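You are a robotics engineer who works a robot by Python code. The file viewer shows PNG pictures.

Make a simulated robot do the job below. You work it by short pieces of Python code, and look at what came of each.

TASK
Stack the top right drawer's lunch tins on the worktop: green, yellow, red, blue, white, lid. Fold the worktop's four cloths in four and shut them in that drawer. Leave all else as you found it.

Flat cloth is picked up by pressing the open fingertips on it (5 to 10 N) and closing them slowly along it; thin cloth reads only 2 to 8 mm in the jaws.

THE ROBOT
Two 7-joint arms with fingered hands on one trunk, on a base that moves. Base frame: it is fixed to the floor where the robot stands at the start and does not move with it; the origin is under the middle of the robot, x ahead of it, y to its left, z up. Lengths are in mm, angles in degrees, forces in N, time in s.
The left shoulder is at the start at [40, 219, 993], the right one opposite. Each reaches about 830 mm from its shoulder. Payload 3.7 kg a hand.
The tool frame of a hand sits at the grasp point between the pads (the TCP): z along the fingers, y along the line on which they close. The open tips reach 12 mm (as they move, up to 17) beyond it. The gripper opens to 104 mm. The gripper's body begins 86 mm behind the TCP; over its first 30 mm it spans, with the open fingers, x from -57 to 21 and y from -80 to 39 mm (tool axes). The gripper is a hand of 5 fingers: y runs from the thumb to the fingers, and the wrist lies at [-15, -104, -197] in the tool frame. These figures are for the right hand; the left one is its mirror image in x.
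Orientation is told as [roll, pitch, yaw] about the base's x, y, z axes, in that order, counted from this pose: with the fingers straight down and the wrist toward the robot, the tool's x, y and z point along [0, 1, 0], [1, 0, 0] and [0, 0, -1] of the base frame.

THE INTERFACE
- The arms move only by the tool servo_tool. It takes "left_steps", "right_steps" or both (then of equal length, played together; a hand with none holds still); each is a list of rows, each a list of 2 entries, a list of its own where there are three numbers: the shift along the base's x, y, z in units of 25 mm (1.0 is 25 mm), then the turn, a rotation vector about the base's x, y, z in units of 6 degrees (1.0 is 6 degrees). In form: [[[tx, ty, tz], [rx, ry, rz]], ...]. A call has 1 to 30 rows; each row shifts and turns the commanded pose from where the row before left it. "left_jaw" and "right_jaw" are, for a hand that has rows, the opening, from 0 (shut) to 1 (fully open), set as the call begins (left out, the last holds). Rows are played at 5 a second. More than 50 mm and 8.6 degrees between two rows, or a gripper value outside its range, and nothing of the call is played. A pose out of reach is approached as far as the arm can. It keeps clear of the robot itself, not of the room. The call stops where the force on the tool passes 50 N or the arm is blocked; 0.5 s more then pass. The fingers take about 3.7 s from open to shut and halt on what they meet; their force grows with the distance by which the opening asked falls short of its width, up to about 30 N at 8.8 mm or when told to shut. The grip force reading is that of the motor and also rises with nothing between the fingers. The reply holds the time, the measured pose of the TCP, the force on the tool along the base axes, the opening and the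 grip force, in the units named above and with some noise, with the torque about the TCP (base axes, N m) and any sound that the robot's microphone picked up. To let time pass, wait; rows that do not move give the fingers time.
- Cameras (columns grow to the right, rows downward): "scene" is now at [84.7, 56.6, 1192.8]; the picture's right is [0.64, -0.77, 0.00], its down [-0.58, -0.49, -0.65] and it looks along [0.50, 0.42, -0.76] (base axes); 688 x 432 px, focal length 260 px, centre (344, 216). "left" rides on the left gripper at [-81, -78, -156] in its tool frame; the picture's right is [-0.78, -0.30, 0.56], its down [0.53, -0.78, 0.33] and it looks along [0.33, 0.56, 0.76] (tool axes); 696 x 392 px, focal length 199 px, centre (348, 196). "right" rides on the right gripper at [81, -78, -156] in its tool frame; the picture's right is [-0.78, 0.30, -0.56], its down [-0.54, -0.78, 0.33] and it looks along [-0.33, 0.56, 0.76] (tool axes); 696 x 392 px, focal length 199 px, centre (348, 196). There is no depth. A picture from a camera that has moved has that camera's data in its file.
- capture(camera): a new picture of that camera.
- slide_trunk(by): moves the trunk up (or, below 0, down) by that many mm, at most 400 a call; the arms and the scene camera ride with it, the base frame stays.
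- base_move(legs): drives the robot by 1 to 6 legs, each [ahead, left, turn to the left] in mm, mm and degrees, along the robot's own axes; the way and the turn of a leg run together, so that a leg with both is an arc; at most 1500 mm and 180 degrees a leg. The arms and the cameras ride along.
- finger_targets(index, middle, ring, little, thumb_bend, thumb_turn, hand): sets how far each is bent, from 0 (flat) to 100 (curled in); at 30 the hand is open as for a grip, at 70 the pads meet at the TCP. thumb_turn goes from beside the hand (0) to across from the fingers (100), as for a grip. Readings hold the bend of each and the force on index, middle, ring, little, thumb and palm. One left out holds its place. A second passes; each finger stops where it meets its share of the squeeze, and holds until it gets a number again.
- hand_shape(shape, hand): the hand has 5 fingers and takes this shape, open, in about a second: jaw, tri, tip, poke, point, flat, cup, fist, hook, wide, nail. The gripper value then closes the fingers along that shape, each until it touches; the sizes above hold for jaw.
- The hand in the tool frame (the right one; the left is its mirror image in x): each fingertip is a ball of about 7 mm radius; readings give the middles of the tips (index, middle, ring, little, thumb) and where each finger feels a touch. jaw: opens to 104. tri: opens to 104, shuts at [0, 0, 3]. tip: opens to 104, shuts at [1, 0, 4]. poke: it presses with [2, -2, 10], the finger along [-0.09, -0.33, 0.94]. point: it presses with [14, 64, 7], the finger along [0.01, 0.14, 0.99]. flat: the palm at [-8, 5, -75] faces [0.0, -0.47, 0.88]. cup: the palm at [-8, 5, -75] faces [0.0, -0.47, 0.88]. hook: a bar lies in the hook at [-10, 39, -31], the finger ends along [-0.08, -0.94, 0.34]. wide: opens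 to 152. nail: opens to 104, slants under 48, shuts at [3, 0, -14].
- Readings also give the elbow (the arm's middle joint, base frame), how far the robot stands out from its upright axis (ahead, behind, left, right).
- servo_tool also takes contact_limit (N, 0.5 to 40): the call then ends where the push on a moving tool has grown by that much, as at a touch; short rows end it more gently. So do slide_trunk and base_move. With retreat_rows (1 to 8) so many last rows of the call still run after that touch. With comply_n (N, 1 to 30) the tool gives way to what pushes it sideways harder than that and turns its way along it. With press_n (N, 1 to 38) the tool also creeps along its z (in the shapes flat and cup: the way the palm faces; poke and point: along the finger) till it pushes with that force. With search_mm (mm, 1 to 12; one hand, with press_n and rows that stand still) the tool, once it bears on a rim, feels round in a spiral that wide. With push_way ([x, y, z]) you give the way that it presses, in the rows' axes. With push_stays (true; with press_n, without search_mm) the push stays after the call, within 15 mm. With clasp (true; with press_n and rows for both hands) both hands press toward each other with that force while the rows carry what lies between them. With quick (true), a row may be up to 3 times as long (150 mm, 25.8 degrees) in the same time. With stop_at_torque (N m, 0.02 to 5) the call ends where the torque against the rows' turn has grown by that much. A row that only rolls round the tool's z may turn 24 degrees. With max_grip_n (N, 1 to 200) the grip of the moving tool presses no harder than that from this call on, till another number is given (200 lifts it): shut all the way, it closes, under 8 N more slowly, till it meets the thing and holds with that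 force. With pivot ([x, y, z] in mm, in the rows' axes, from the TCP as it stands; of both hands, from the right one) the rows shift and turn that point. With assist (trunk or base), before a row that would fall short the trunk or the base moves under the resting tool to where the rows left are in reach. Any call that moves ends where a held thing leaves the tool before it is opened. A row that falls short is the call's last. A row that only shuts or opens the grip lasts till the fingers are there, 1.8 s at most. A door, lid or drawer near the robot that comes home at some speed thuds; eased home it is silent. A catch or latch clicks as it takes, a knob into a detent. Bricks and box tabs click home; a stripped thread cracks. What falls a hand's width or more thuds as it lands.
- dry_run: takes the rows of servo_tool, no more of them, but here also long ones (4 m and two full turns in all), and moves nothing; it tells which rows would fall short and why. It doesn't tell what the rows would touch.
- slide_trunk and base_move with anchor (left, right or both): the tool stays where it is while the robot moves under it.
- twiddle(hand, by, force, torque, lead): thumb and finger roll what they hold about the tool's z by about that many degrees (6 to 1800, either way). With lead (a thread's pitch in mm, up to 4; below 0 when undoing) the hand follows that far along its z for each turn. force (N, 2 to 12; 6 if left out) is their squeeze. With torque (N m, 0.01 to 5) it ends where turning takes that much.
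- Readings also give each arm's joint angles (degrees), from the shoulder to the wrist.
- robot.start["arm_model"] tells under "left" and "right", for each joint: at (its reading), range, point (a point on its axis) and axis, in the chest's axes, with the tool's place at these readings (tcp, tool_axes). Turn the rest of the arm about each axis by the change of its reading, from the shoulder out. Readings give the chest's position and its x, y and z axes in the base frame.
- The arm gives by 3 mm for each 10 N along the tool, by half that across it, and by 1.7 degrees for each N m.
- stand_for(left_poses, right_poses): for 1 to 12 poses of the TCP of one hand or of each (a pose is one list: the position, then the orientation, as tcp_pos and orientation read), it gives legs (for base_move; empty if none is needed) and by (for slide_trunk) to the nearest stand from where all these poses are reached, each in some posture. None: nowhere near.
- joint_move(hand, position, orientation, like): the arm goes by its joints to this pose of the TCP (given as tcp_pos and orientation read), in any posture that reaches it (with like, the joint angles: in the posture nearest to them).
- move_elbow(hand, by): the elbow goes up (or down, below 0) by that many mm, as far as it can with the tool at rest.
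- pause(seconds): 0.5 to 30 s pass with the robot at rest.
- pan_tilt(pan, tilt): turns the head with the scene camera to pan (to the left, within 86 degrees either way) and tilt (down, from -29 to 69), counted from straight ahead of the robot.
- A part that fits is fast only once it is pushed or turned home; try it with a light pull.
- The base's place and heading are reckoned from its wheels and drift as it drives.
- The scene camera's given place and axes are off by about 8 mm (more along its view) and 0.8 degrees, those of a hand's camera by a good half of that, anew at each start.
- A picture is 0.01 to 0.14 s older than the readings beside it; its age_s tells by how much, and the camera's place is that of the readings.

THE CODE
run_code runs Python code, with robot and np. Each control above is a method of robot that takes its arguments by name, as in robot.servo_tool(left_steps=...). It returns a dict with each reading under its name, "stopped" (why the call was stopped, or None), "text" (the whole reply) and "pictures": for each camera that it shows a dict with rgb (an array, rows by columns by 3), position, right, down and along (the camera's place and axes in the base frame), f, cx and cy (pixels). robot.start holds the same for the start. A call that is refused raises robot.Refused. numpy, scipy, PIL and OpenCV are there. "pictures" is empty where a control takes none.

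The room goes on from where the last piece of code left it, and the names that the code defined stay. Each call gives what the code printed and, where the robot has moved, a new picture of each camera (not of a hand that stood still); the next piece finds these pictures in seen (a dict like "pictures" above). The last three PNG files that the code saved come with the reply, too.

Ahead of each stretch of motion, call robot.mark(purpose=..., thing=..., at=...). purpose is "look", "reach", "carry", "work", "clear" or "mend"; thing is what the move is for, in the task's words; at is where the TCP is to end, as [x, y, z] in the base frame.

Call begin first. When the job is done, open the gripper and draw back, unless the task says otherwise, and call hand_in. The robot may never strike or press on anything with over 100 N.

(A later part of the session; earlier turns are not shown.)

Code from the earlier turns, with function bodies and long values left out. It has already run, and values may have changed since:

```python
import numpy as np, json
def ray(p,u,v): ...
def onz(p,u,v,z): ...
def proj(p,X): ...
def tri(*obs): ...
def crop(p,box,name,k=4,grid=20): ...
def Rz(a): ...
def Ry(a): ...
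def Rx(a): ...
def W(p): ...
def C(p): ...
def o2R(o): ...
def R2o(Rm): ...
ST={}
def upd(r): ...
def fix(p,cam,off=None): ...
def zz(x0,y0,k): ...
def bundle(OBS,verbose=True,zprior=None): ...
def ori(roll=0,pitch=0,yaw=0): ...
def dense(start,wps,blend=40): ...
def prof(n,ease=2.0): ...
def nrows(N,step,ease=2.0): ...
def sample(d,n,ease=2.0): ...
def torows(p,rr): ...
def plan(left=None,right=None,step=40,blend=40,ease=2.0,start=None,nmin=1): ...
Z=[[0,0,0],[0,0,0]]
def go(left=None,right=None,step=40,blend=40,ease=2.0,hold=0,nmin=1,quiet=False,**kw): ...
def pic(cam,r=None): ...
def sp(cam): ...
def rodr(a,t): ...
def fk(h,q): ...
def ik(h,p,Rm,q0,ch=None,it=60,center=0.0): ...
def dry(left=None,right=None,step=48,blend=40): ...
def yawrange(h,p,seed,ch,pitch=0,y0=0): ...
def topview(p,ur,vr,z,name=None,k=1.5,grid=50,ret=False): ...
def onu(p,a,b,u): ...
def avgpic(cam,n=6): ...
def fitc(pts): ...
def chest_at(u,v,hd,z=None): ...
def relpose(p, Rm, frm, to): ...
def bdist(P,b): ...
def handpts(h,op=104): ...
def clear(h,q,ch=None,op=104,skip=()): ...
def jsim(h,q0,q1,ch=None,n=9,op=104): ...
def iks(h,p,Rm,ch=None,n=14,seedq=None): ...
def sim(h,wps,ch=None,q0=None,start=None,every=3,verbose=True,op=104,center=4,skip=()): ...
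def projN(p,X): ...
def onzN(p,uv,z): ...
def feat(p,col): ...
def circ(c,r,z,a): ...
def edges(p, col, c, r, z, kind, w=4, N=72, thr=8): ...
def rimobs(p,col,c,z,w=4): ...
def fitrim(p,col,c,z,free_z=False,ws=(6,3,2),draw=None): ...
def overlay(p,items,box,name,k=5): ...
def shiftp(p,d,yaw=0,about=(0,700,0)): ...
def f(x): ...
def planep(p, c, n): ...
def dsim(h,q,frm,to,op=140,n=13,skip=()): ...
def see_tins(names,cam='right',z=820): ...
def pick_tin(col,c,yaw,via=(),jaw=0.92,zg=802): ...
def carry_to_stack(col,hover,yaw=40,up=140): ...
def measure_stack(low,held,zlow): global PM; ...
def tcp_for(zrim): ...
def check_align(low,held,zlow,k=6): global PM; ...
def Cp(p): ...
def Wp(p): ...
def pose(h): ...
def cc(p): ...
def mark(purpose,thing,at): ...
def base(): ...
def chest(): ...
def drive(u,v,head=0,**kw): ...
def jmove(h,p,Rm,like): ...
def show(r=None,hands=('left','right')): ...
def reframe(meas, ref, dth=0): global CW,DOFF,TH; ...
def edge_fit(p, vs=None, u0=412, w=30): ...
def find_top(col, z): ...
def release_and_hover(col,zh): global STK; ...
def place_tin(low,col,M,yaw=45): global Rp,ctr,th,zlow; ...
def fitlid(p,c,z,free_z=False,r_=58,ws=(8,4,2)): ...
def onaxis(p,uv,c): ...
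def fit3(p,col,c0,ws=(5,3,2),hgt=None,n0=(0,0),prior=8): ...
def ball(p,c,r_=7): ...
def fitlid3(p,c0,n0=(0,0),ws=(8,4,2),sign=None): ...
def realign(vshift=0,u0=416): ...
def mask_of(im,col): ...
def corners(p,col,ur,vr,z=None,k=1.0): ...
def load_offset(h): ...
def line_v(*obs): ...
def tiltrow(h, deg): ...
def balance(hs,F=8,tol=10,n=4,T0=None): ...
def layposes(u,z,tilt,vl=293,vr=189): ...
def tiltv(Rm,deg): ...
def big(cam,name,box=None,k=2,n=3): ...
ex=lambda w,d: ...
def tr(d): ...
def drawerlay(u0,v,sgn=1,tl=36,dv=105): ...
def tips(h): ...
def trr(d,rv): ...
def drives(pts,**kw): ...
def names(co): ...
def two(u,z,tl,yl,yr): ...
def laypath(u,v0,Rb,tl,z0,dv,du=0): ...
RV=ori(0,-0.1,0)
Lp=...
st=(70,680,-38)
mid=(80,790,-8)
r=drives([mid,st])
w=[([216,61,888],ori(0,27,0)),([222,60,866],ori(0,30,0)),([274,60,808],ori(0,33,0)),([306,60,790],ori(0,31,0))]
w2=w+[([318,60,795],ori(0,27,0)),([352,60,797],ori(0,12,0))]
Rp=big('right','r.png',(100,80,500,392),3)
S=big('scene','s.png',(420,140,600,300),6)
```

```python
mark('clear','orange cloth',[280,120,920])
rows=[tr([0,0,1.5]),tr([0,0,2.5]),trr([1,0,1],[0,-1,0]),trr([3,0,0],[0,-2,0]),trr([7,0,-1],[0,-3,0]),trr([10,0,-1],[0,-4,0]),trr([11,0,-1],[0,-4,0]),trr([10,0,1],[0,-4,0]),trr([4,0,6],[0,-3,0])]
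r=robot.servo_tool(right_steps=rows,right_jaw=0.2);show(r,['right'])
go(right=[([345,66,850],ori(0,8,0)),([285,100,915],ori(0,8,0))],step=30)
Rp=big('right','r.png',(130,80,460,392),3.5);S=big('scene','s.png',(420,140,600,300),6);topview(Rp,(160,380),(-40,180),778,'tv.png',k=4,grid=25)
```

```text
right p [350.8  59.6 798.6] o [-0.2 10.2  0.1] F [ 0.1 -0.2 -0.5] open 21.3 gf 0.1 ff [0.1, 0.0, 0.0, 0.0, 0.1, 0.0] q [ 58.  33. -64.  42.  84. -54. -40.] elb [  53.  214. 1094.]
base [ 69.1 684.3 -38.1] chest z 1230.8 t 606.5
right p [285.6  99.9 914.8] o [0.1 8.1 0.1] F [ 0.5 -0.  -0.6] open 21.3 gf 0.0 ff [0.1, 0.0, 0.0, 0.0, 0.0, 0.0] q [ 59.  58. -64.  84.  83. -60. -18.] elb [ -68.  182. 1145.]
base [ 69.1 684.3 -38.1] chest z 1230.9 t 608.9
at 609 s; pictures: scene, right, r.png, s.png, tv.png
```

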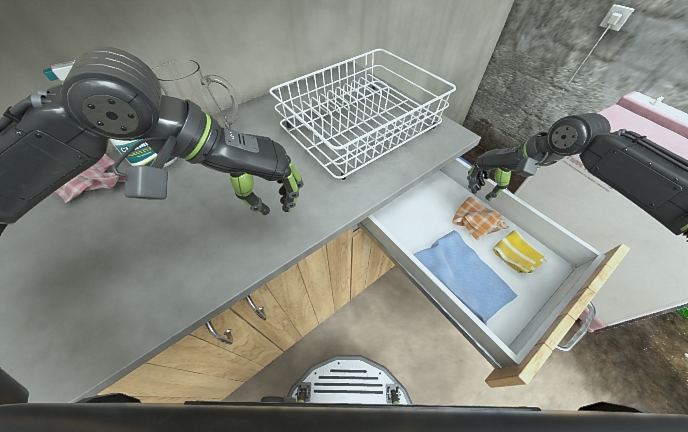

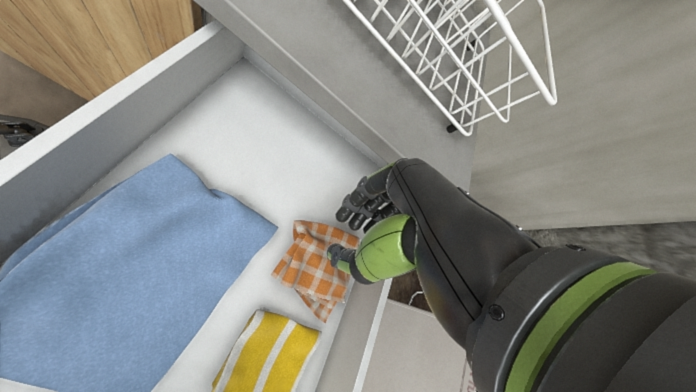

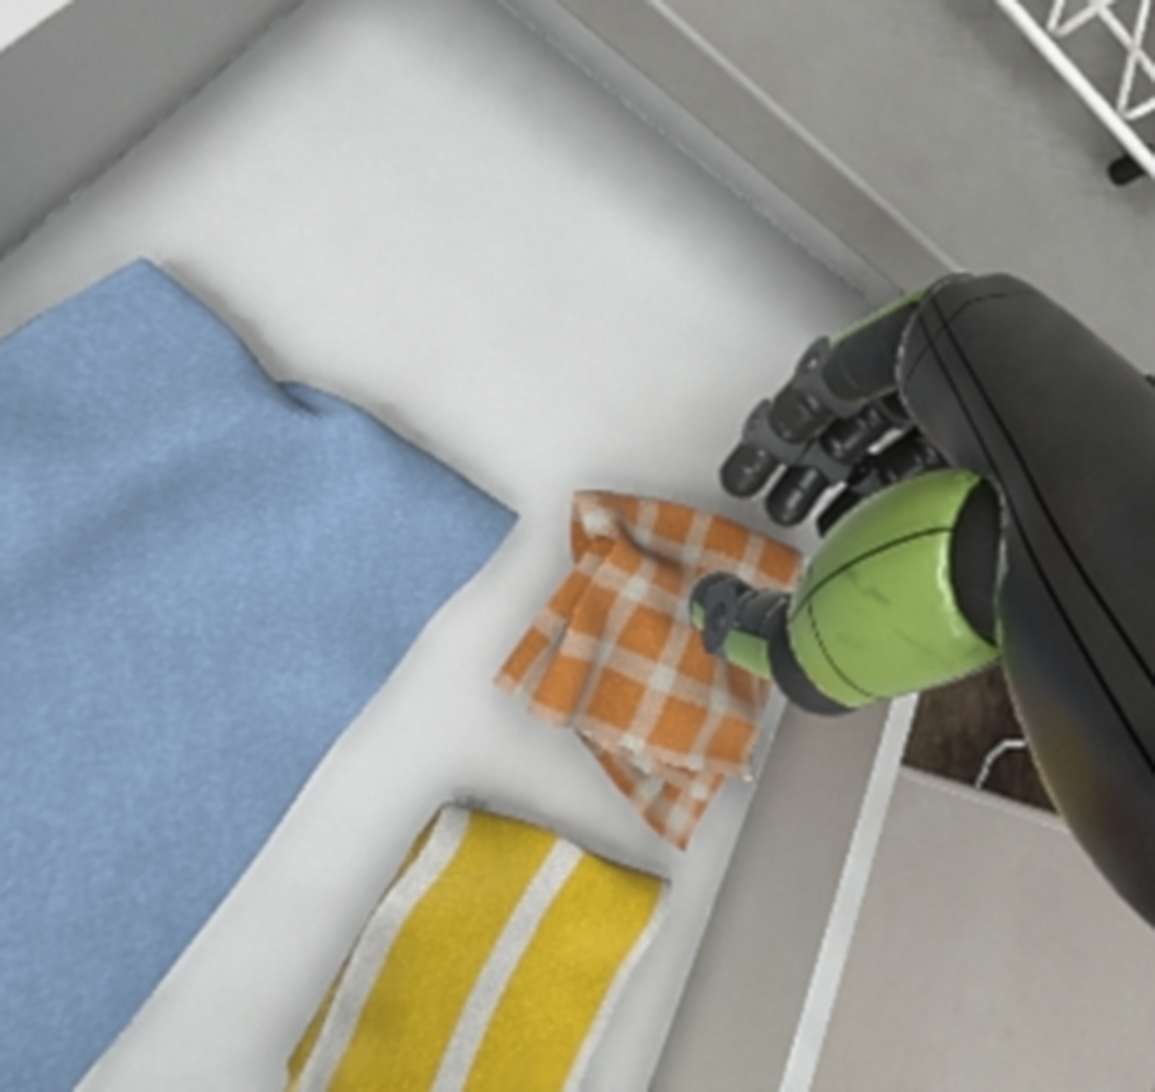

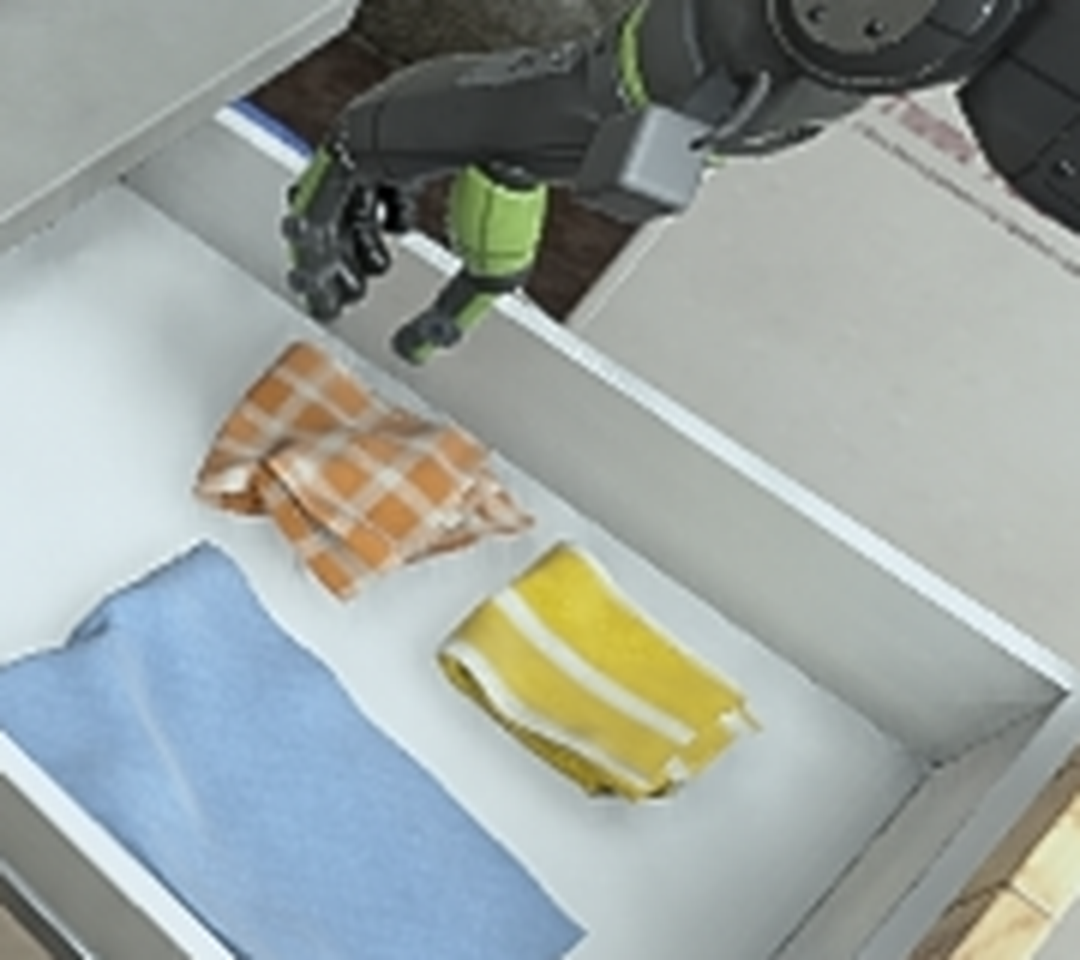

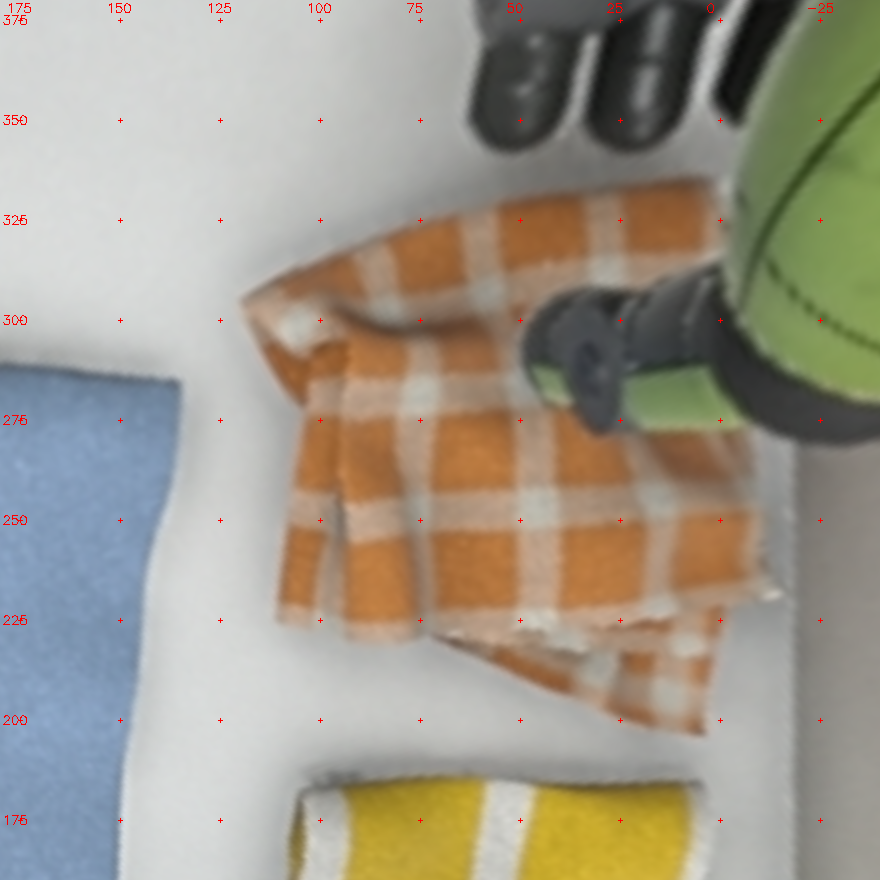

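```python
Lp=big('left','l.png',(320,55,400,125),12,n=8)
print('O',tri((Rp,294.3,220.6),(S,452.5,222)))
print('L3',tri((Rp,130+683/3.5,80+848/3.5),(S,420+533/6,140+520/6)))
print('top fold1 end',tri((Rp,130+498/3.5,80+681/3.5),(S,420+345/6,140+600/6)))
print('L1',tri((Rp,130+750/3.5,80+778/3.5),(S,420+492/6,140+455/6)))
print('knot',tri((Rp,130+612/3.5,80+540/3.5),(S,420+268/6,140+457/6)))
print('cross',tri((Rp,130+662/3.5,80+680/3.5),(S,420+385/6,140+478/6)))
print('cross2',tri((Rp,130+700/3.5,80+525/3.5),(S,420+275/6,140+395/6)))
```

```text
O (array([302.6, 120.7, 782.5]), array([1.1, 1.1]))
L3 (array([195. ,   3.9, 777.7]), array([2.3, 2.3]))
top fold1 end (array([223.4, 107.9, 773.8]), array([2.2, 2.2]))
L1 (array([229.6, -15.4, 777.1]), array([2.4, 2.4]))
knot (array([286.1, 105.5, 816.4]), array([0.5, 0.5]))
cross (array([250. ,  52.1, 793.5]), array([1.3, 1.3]))
cross2 (array([306.6,  77.2, 821.2]), array([1.5, 1.5]))
at 609 s; pictures: l.png
```

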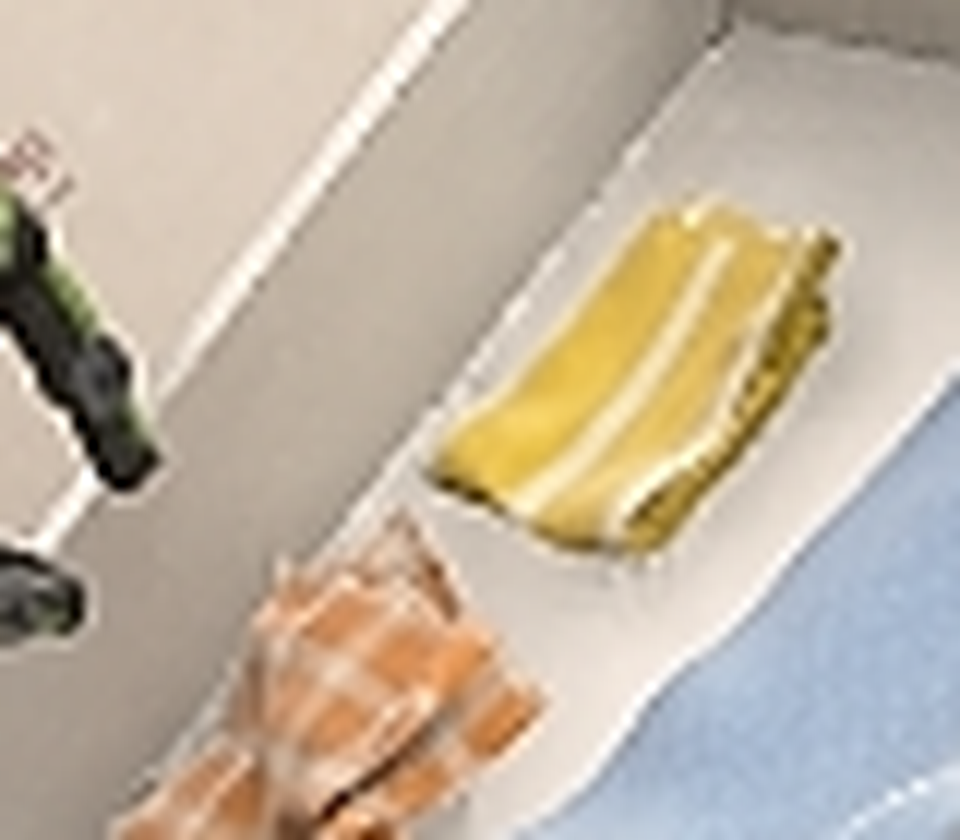

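```python
Lp=big('left','l.png',(310,85,380,145),14,n=10);S=big('scene','s.png',(445,190,515,245),14,n=10);Rp=big('right','r.png',(260,205,370,330),8,n=6)
```

```text
at 609 s; pictures: l.png, s.png, r.png
```

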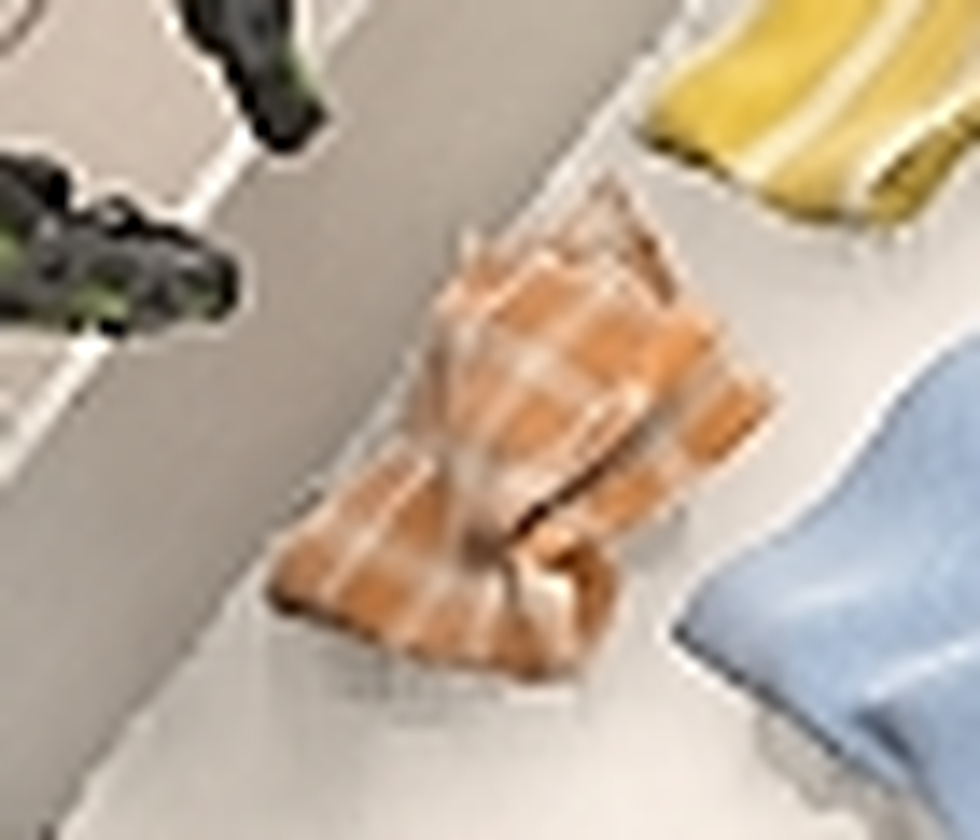

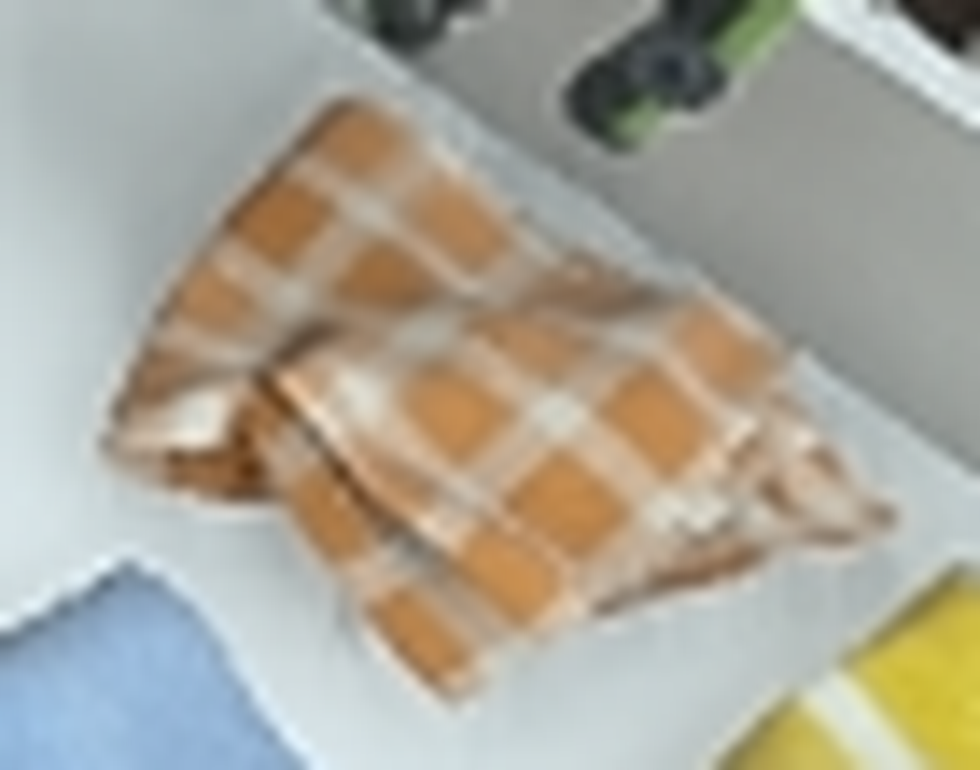

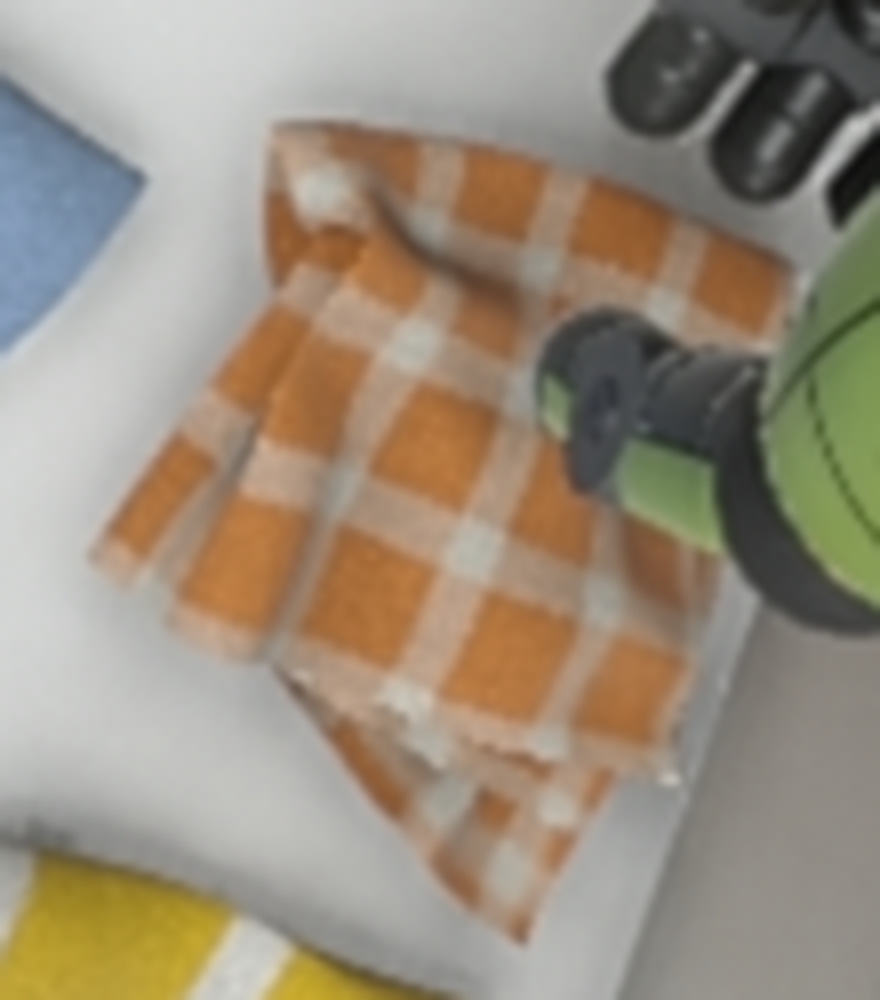

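```python
def t3(r,s,l): return tri((Rp,260+r[0]/8-.5,205+r[1]/8-.5),(S,445+s[0]/14-.5,190+s[1]/14-.5),(Lp,310+l[0]/14-.5,85+l[1]/14-.5))
print('knot',t3((380,232),(270,372),(500,548)))
print('A',t3((412,348),(360,395),(500,490)))
print('B',t3((478,548),(555,412),(528,358)))
print('O',t3((277,125),(103,445),(575,680)))
print('L3',t3((522,940),(897,518),(612,178)))
print('f1',t3((92,560),(455,700),(775,402)))
print('c2',t3((540,268),(290,298),(420,580)))
```

```text
knot (array([291.1, 100.2, 809. ]), array([1.1, 2.2, 2.9]))
A (array([277.9,  84.4, 805.1]), array([1.6, 3.6, 5.2]))
B (array([250.7,  58.6, 806. ]), array([1.3, 2.9, 1.9]))
O (array([304.2, 121.4, 784.5]), array([0.5, 0.6, 1. ]))
L3 (array([195.8,  10.1, 786.2]), array([2.4, 2.5, 1.1]))
f1 (array([224. , 111.8, 781.7]), array([1.2, 2.1, 1.4]))
c2 (array([304.8,  63.7, 791.8]), array([1.5, 3.3, 4.8]))
at 609 s; pictures: none, as the robot has not moved
```

```python
mark('work','orange cloth',[270,80,785])
RV=ori(0,0,0)
go(right=[([271,82,830],RV),([270,81,793],RV)],step=22,blend=15,quiet=True)
r=robot.servo_tool(right_steps=[Z]*5,press_n=5);show(r,['right']);print(load_offset('right'))
Rp=big('right','r0.png',(230,150,420,340),5)
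r=robot.servo_tool(right_steps=[Z]*7,press_n=4,right_jaw=0.52);show(r,['right'])
Rp=big('right','r1.png',(230,150,420,340),5)
mark('clear','orange cloth',[300,130,900])
go(right=[([270,81,815],RV),([295,120,900],ori(0,5,-3))],step=26,blend=15)
Rp=big('right','r.png',(230,190,400,370),5.5,n=5)
```

```text
right p [269.8  81.3 784.3] o [-0.1 -0.3 -0.2] F [0.4 0.4 2.1] open 21.3 gf 0.0 ff [0.0, 0.1, 0.1, 0.1, 0.0, 0.0] q [ 43.  54. -62.  69.  94. -38. -41.] elb [ -74.  204. 1090.]
base [ 69.1 684.3 -38.1] chest z 1231.1 t 612.4
(np.float64(-20.8), np.float64(-4.8))
right p [272.   81.3 782.2] o [-0.1 -0.4 -0.2] F [1.4 0.9 5.7] open 28.6 gf 0.8 ff [0.1, 0.1, 0.1, 0.0, 0.1, 0.0] q [ 43.  53. -62.  68.  95. -38. -42.] elb [ -72.  205. 1088.]
base [ 69.1 684.3 -38.1] chest z 1231.2 t 614.9
right p [293.5 120.5 897.8] o [ 0.1  5.3 -2.9] F [ 0.5 -0.  -0.6] open 52.7 gf 0.0 ff [0.0, 0.1, 0.0, 0.1, 0.0, 0.0] q [ 55.  58. -64.  89.  78. -54. -10.] elb [ -77.  186. 1135.]
base [ 69.1 684.3 -38.1] chest z 1231.1 t 616.9
at 617 s; pictures: scene, right, r0.png, r1.png, r.png
```

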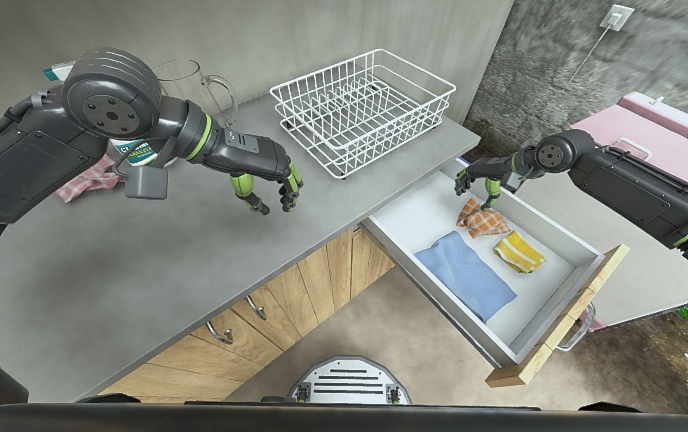

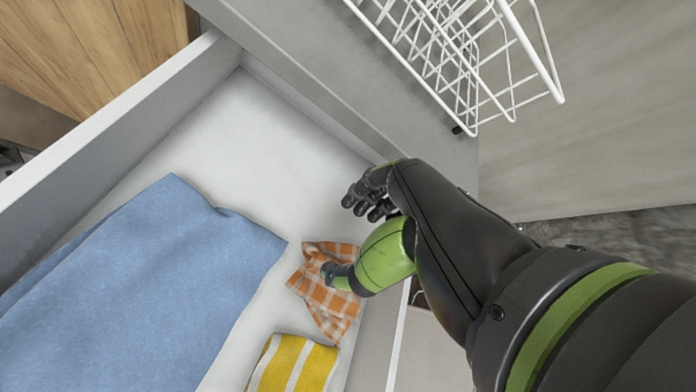

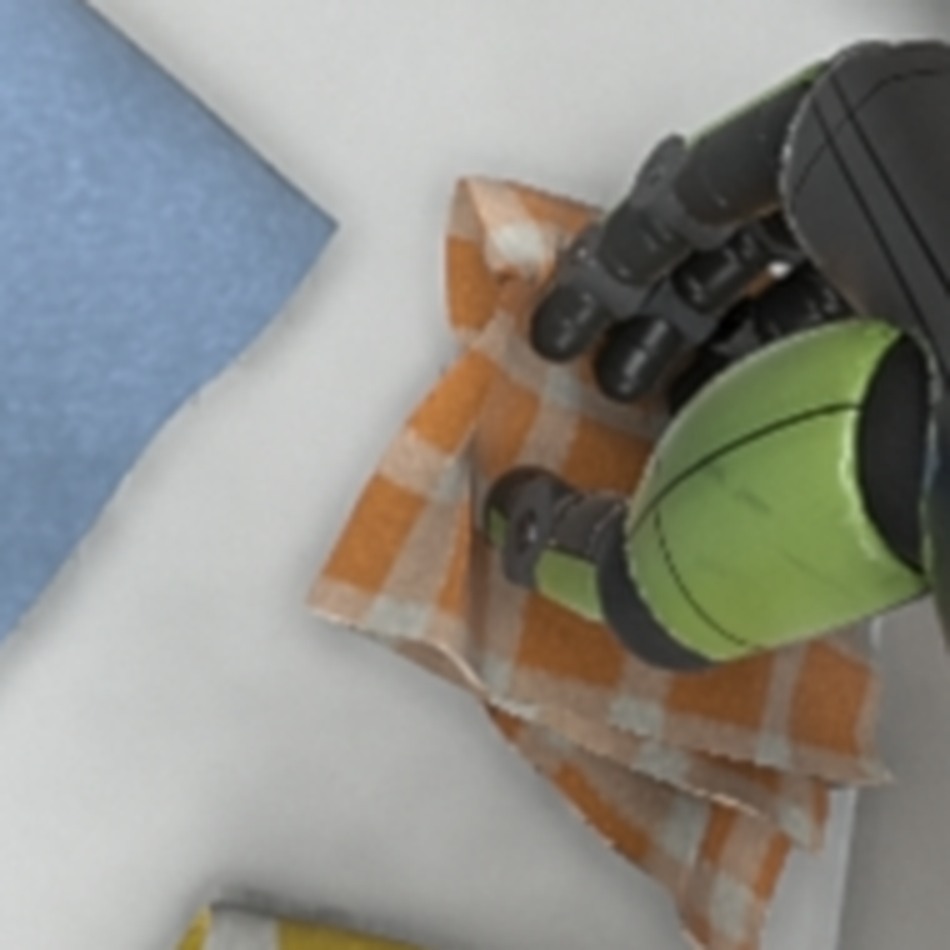

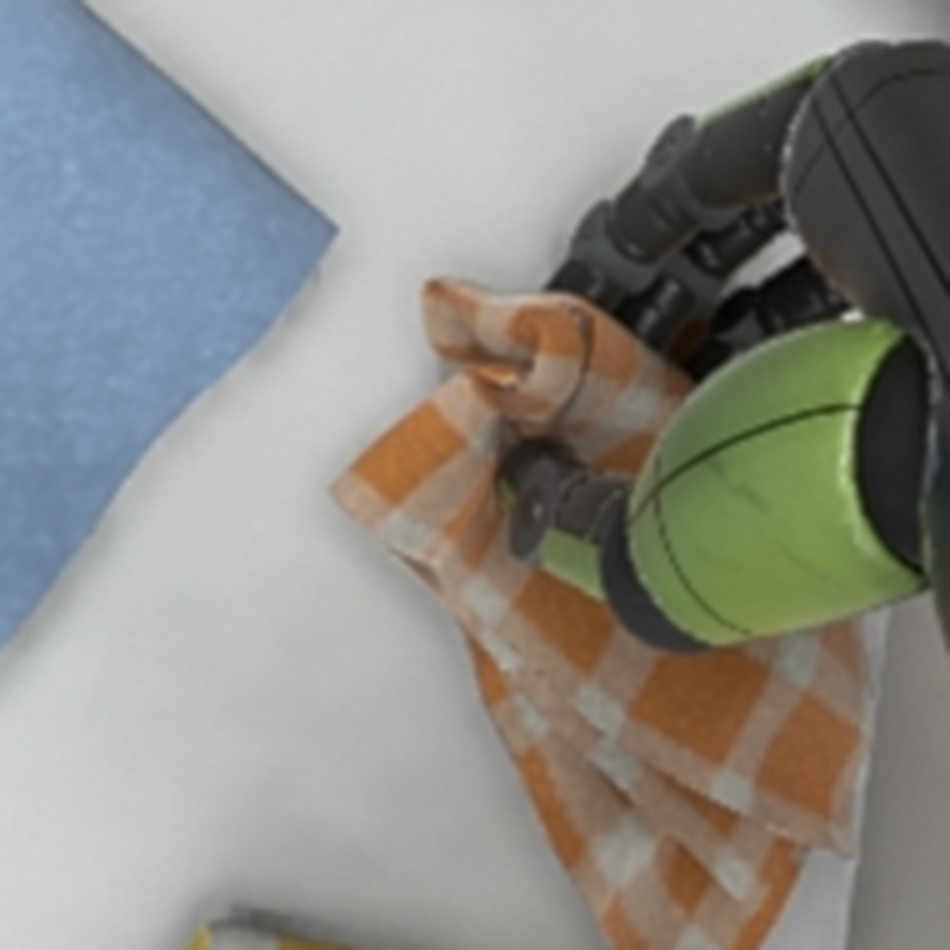

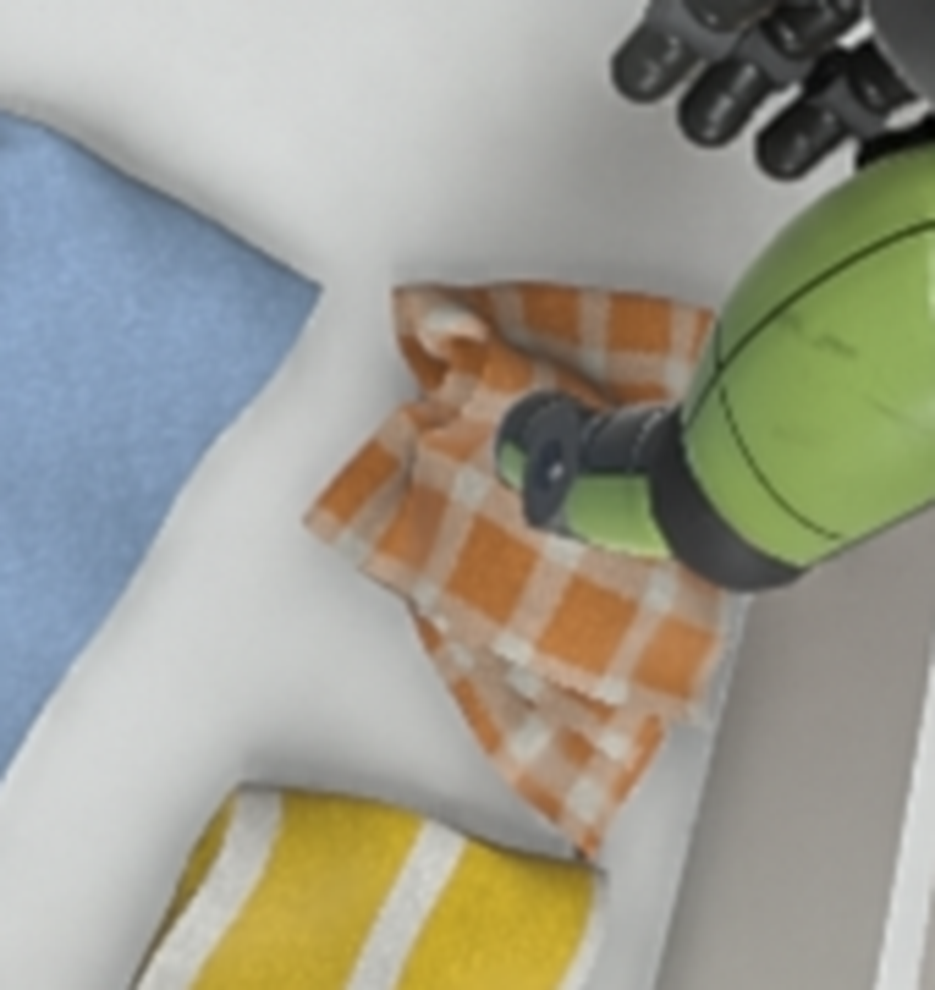

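```python
Lp=big('left','l.png',(310,85,380,145),14,n=10);S=big('scene','s.png',(445,190,515,245),14,n=10);topview(Rp,(160,380),(-40,180),782,'tv.png',k=4,grid=25)
```

```text
at 617 s; pictures: l.png, s.png, tv.png
```

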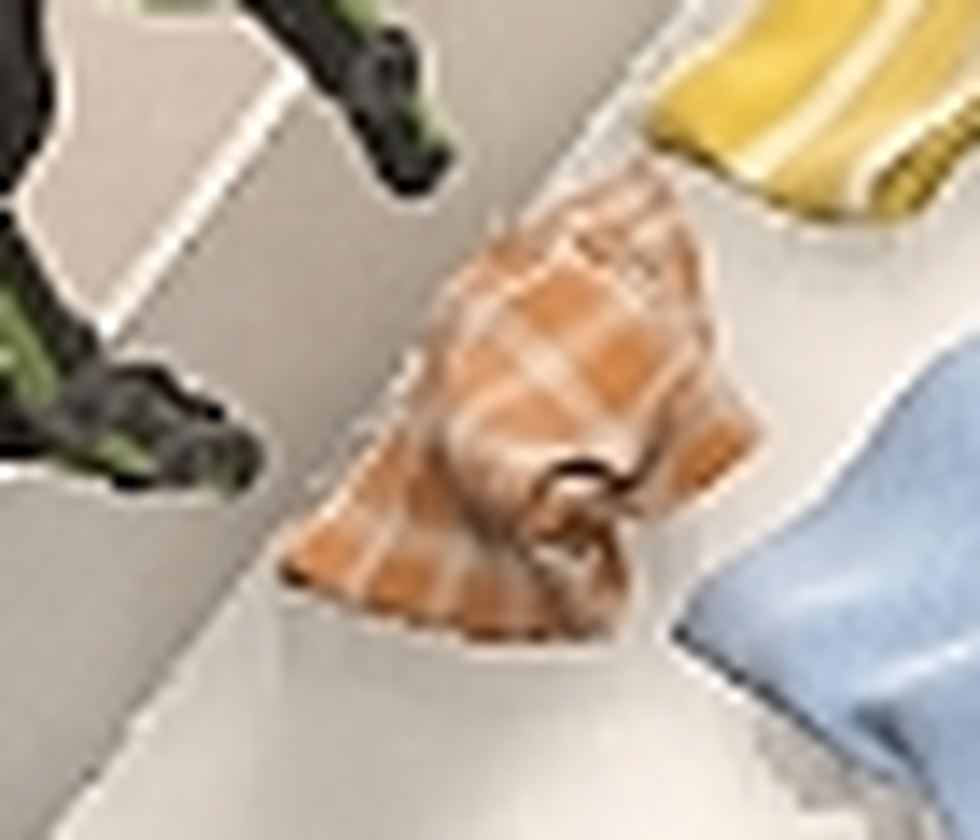

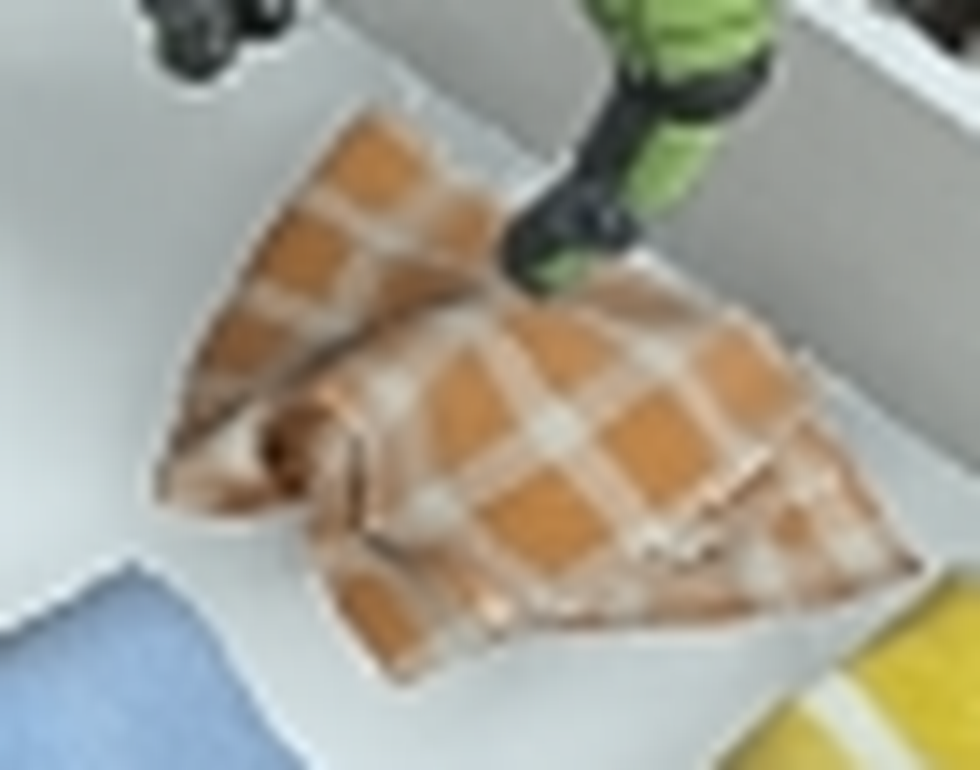

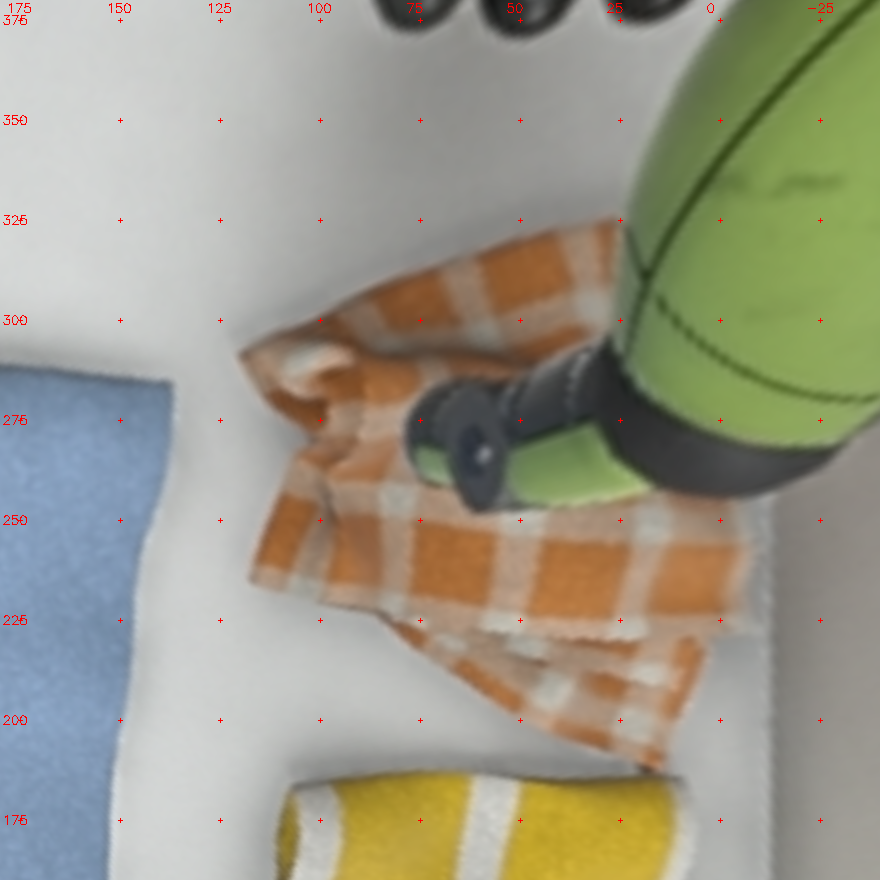

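```python
st=(69,684,-56)
ch=chest_at(*st)
RLp=ori(0,8,-90);RRp=ori(0,10,0)
def tcp_for(h,tip,Rm): return np.array(tip,float)-Rm@np.array([14 if h=='right' else -14,64,7.])
sl=relpose(*pose('left'),base(),st);sr=relpose(*pose('right'),base(),st);print(sl[0],sr[0])
wl=[([325,260,980],ori(0,0,-100)),(tcp_for('left',[300,86,830],RLp),RLp),(tcp_for('left',[300,86,774],RLp),RLp)]
wr=[(tcp_for('right',[248,101,840],RRp),RRp),(tcp_for('right',[248,101,774],RRp),RRp),(tcp_for('right',[190,101,774],RRp),RRp)]
print([w[0] for w in wl],[w[0] for w in wr])
print(sim('left',wl,ch,None,sl,verbose=False,op=40,skip=('dfloor',)),sim('right',wr,ch,None,sr,verbose=False,op=40,skip=('dfloor',)))
for h in('left','right'): print(dsim(h,ST[h+'_joint angles'],base(),st,op=50))
```

```text
[ 366.7  456.2 1080.3] [109.2  78.5 897.8]
[[325, 260, 980], array([314. , 148.4, 845.8]), array([314. , 148.4, 789.8])] [array([186.2,  87. , 858. ]), array([186.2,  87. , 792. ]), array([128.2,  87. , 792. ])]
(0, (40, 'counter', 'hand', 16), array([ 60.5, -11.1, -75.9,  31.4,  52.2, -46.7,  12.1])) (0, (33, 'dright', 'fing', 5), array([ 50.4,  44. , -64.7,  67.1,  85. , -55. , -44.4]))
(131, 'rack', 'fing', np.float64(0.5))
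(51, 'dright', 'tip', np.float64(1.0))
at 617 s; pictures: none, as the robot has not moved
```

```python
mark('mend','orange cloth',[186,87,792])
r=drive(*st);upd(r)
upd(robot.hand_shape(shape='point',hand='right'));upd(robot.hand_shape(shape='point',hand='left'))
print(ST['right_fingertips'],ST['left_fingertips'])
wl=[([325,270,990],ori(0,0,-100)),(tcp_for('left',[300,86,835],RLp),RLp)];wr=[([150,85,895],ori(0,8,-8)),(tcp_for('right',[240,101,835],RRp),RRp)]
print(dry(left=wl,right=wr)['text'][:60])
go(left=wl,right=wr,step=32,hold=1)
print(tips('left'),tips('right'))
Rp=big('right','r.png',None,2,n=4);Lp=big('left','l.png',None,2,n=4);topview(Rp,(160,380),(-40,180),778,'tv.png',k=4,grid=25)
```

```text
[[13.5, 62.0, 0.6], [-9.5, -6.0, -57.4], [-25.2, -10.2, -61.6], [-36.7, -9.9, -67.3], [18.2, 30.6, -26.3]] [[-14.7, 67.1, -1.9], [10.5, -7.0, -55.8], [24.4, -10.8, -55.6], [37.1, -10.9, -61.6], [-17.7, 32.4, -27.0]]
9 rows: every row is in reach
every row is in reach
left fingertips at the last pose, as n
left p [315.1 148.7 850.5] o [  0.1   7.9 -89.9] F [ 0.4  0.  -0.1] open 96.0 gf 0.0 ff [0.0, 0.1, 0.1, 0.0, 0.0, 0.0] q [ 66.  -4. -79.  49.  53. -56.  22.] elb [ 401.  511. 1106.]
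right p [177.8  86.8 852.9] o [0.  9.9 0. ] F [ 0.5 -0.4 -0.5] open 96.0 gf 0.0 ff [0.1, 0.0, 0.0, 0.1, 0.0, 0.0] q [ 58.  42. -66.  71.  83. -61. -35.] elb [-134.  237. 1107.]
base [ 67.7 683.9 -55.9] chest z 1230.9 t 625.8
[[301.1  87.2 842.1]
 [325.  147.1 907.5]
 [340.9 149.9 914. ]
 [351.7 149.4 918.9]
 [297.3 114.8 873.3]] [[238.8 100.3 841.6]
 [181.8  77.3 910.5]
 [178.3  61.6 915.3]
 [179.6  50.1 920.9]
 [212.5 105.  873.5]]
at 626 s; pictures: scene, right, left, r.png, l.png, tv.png
```

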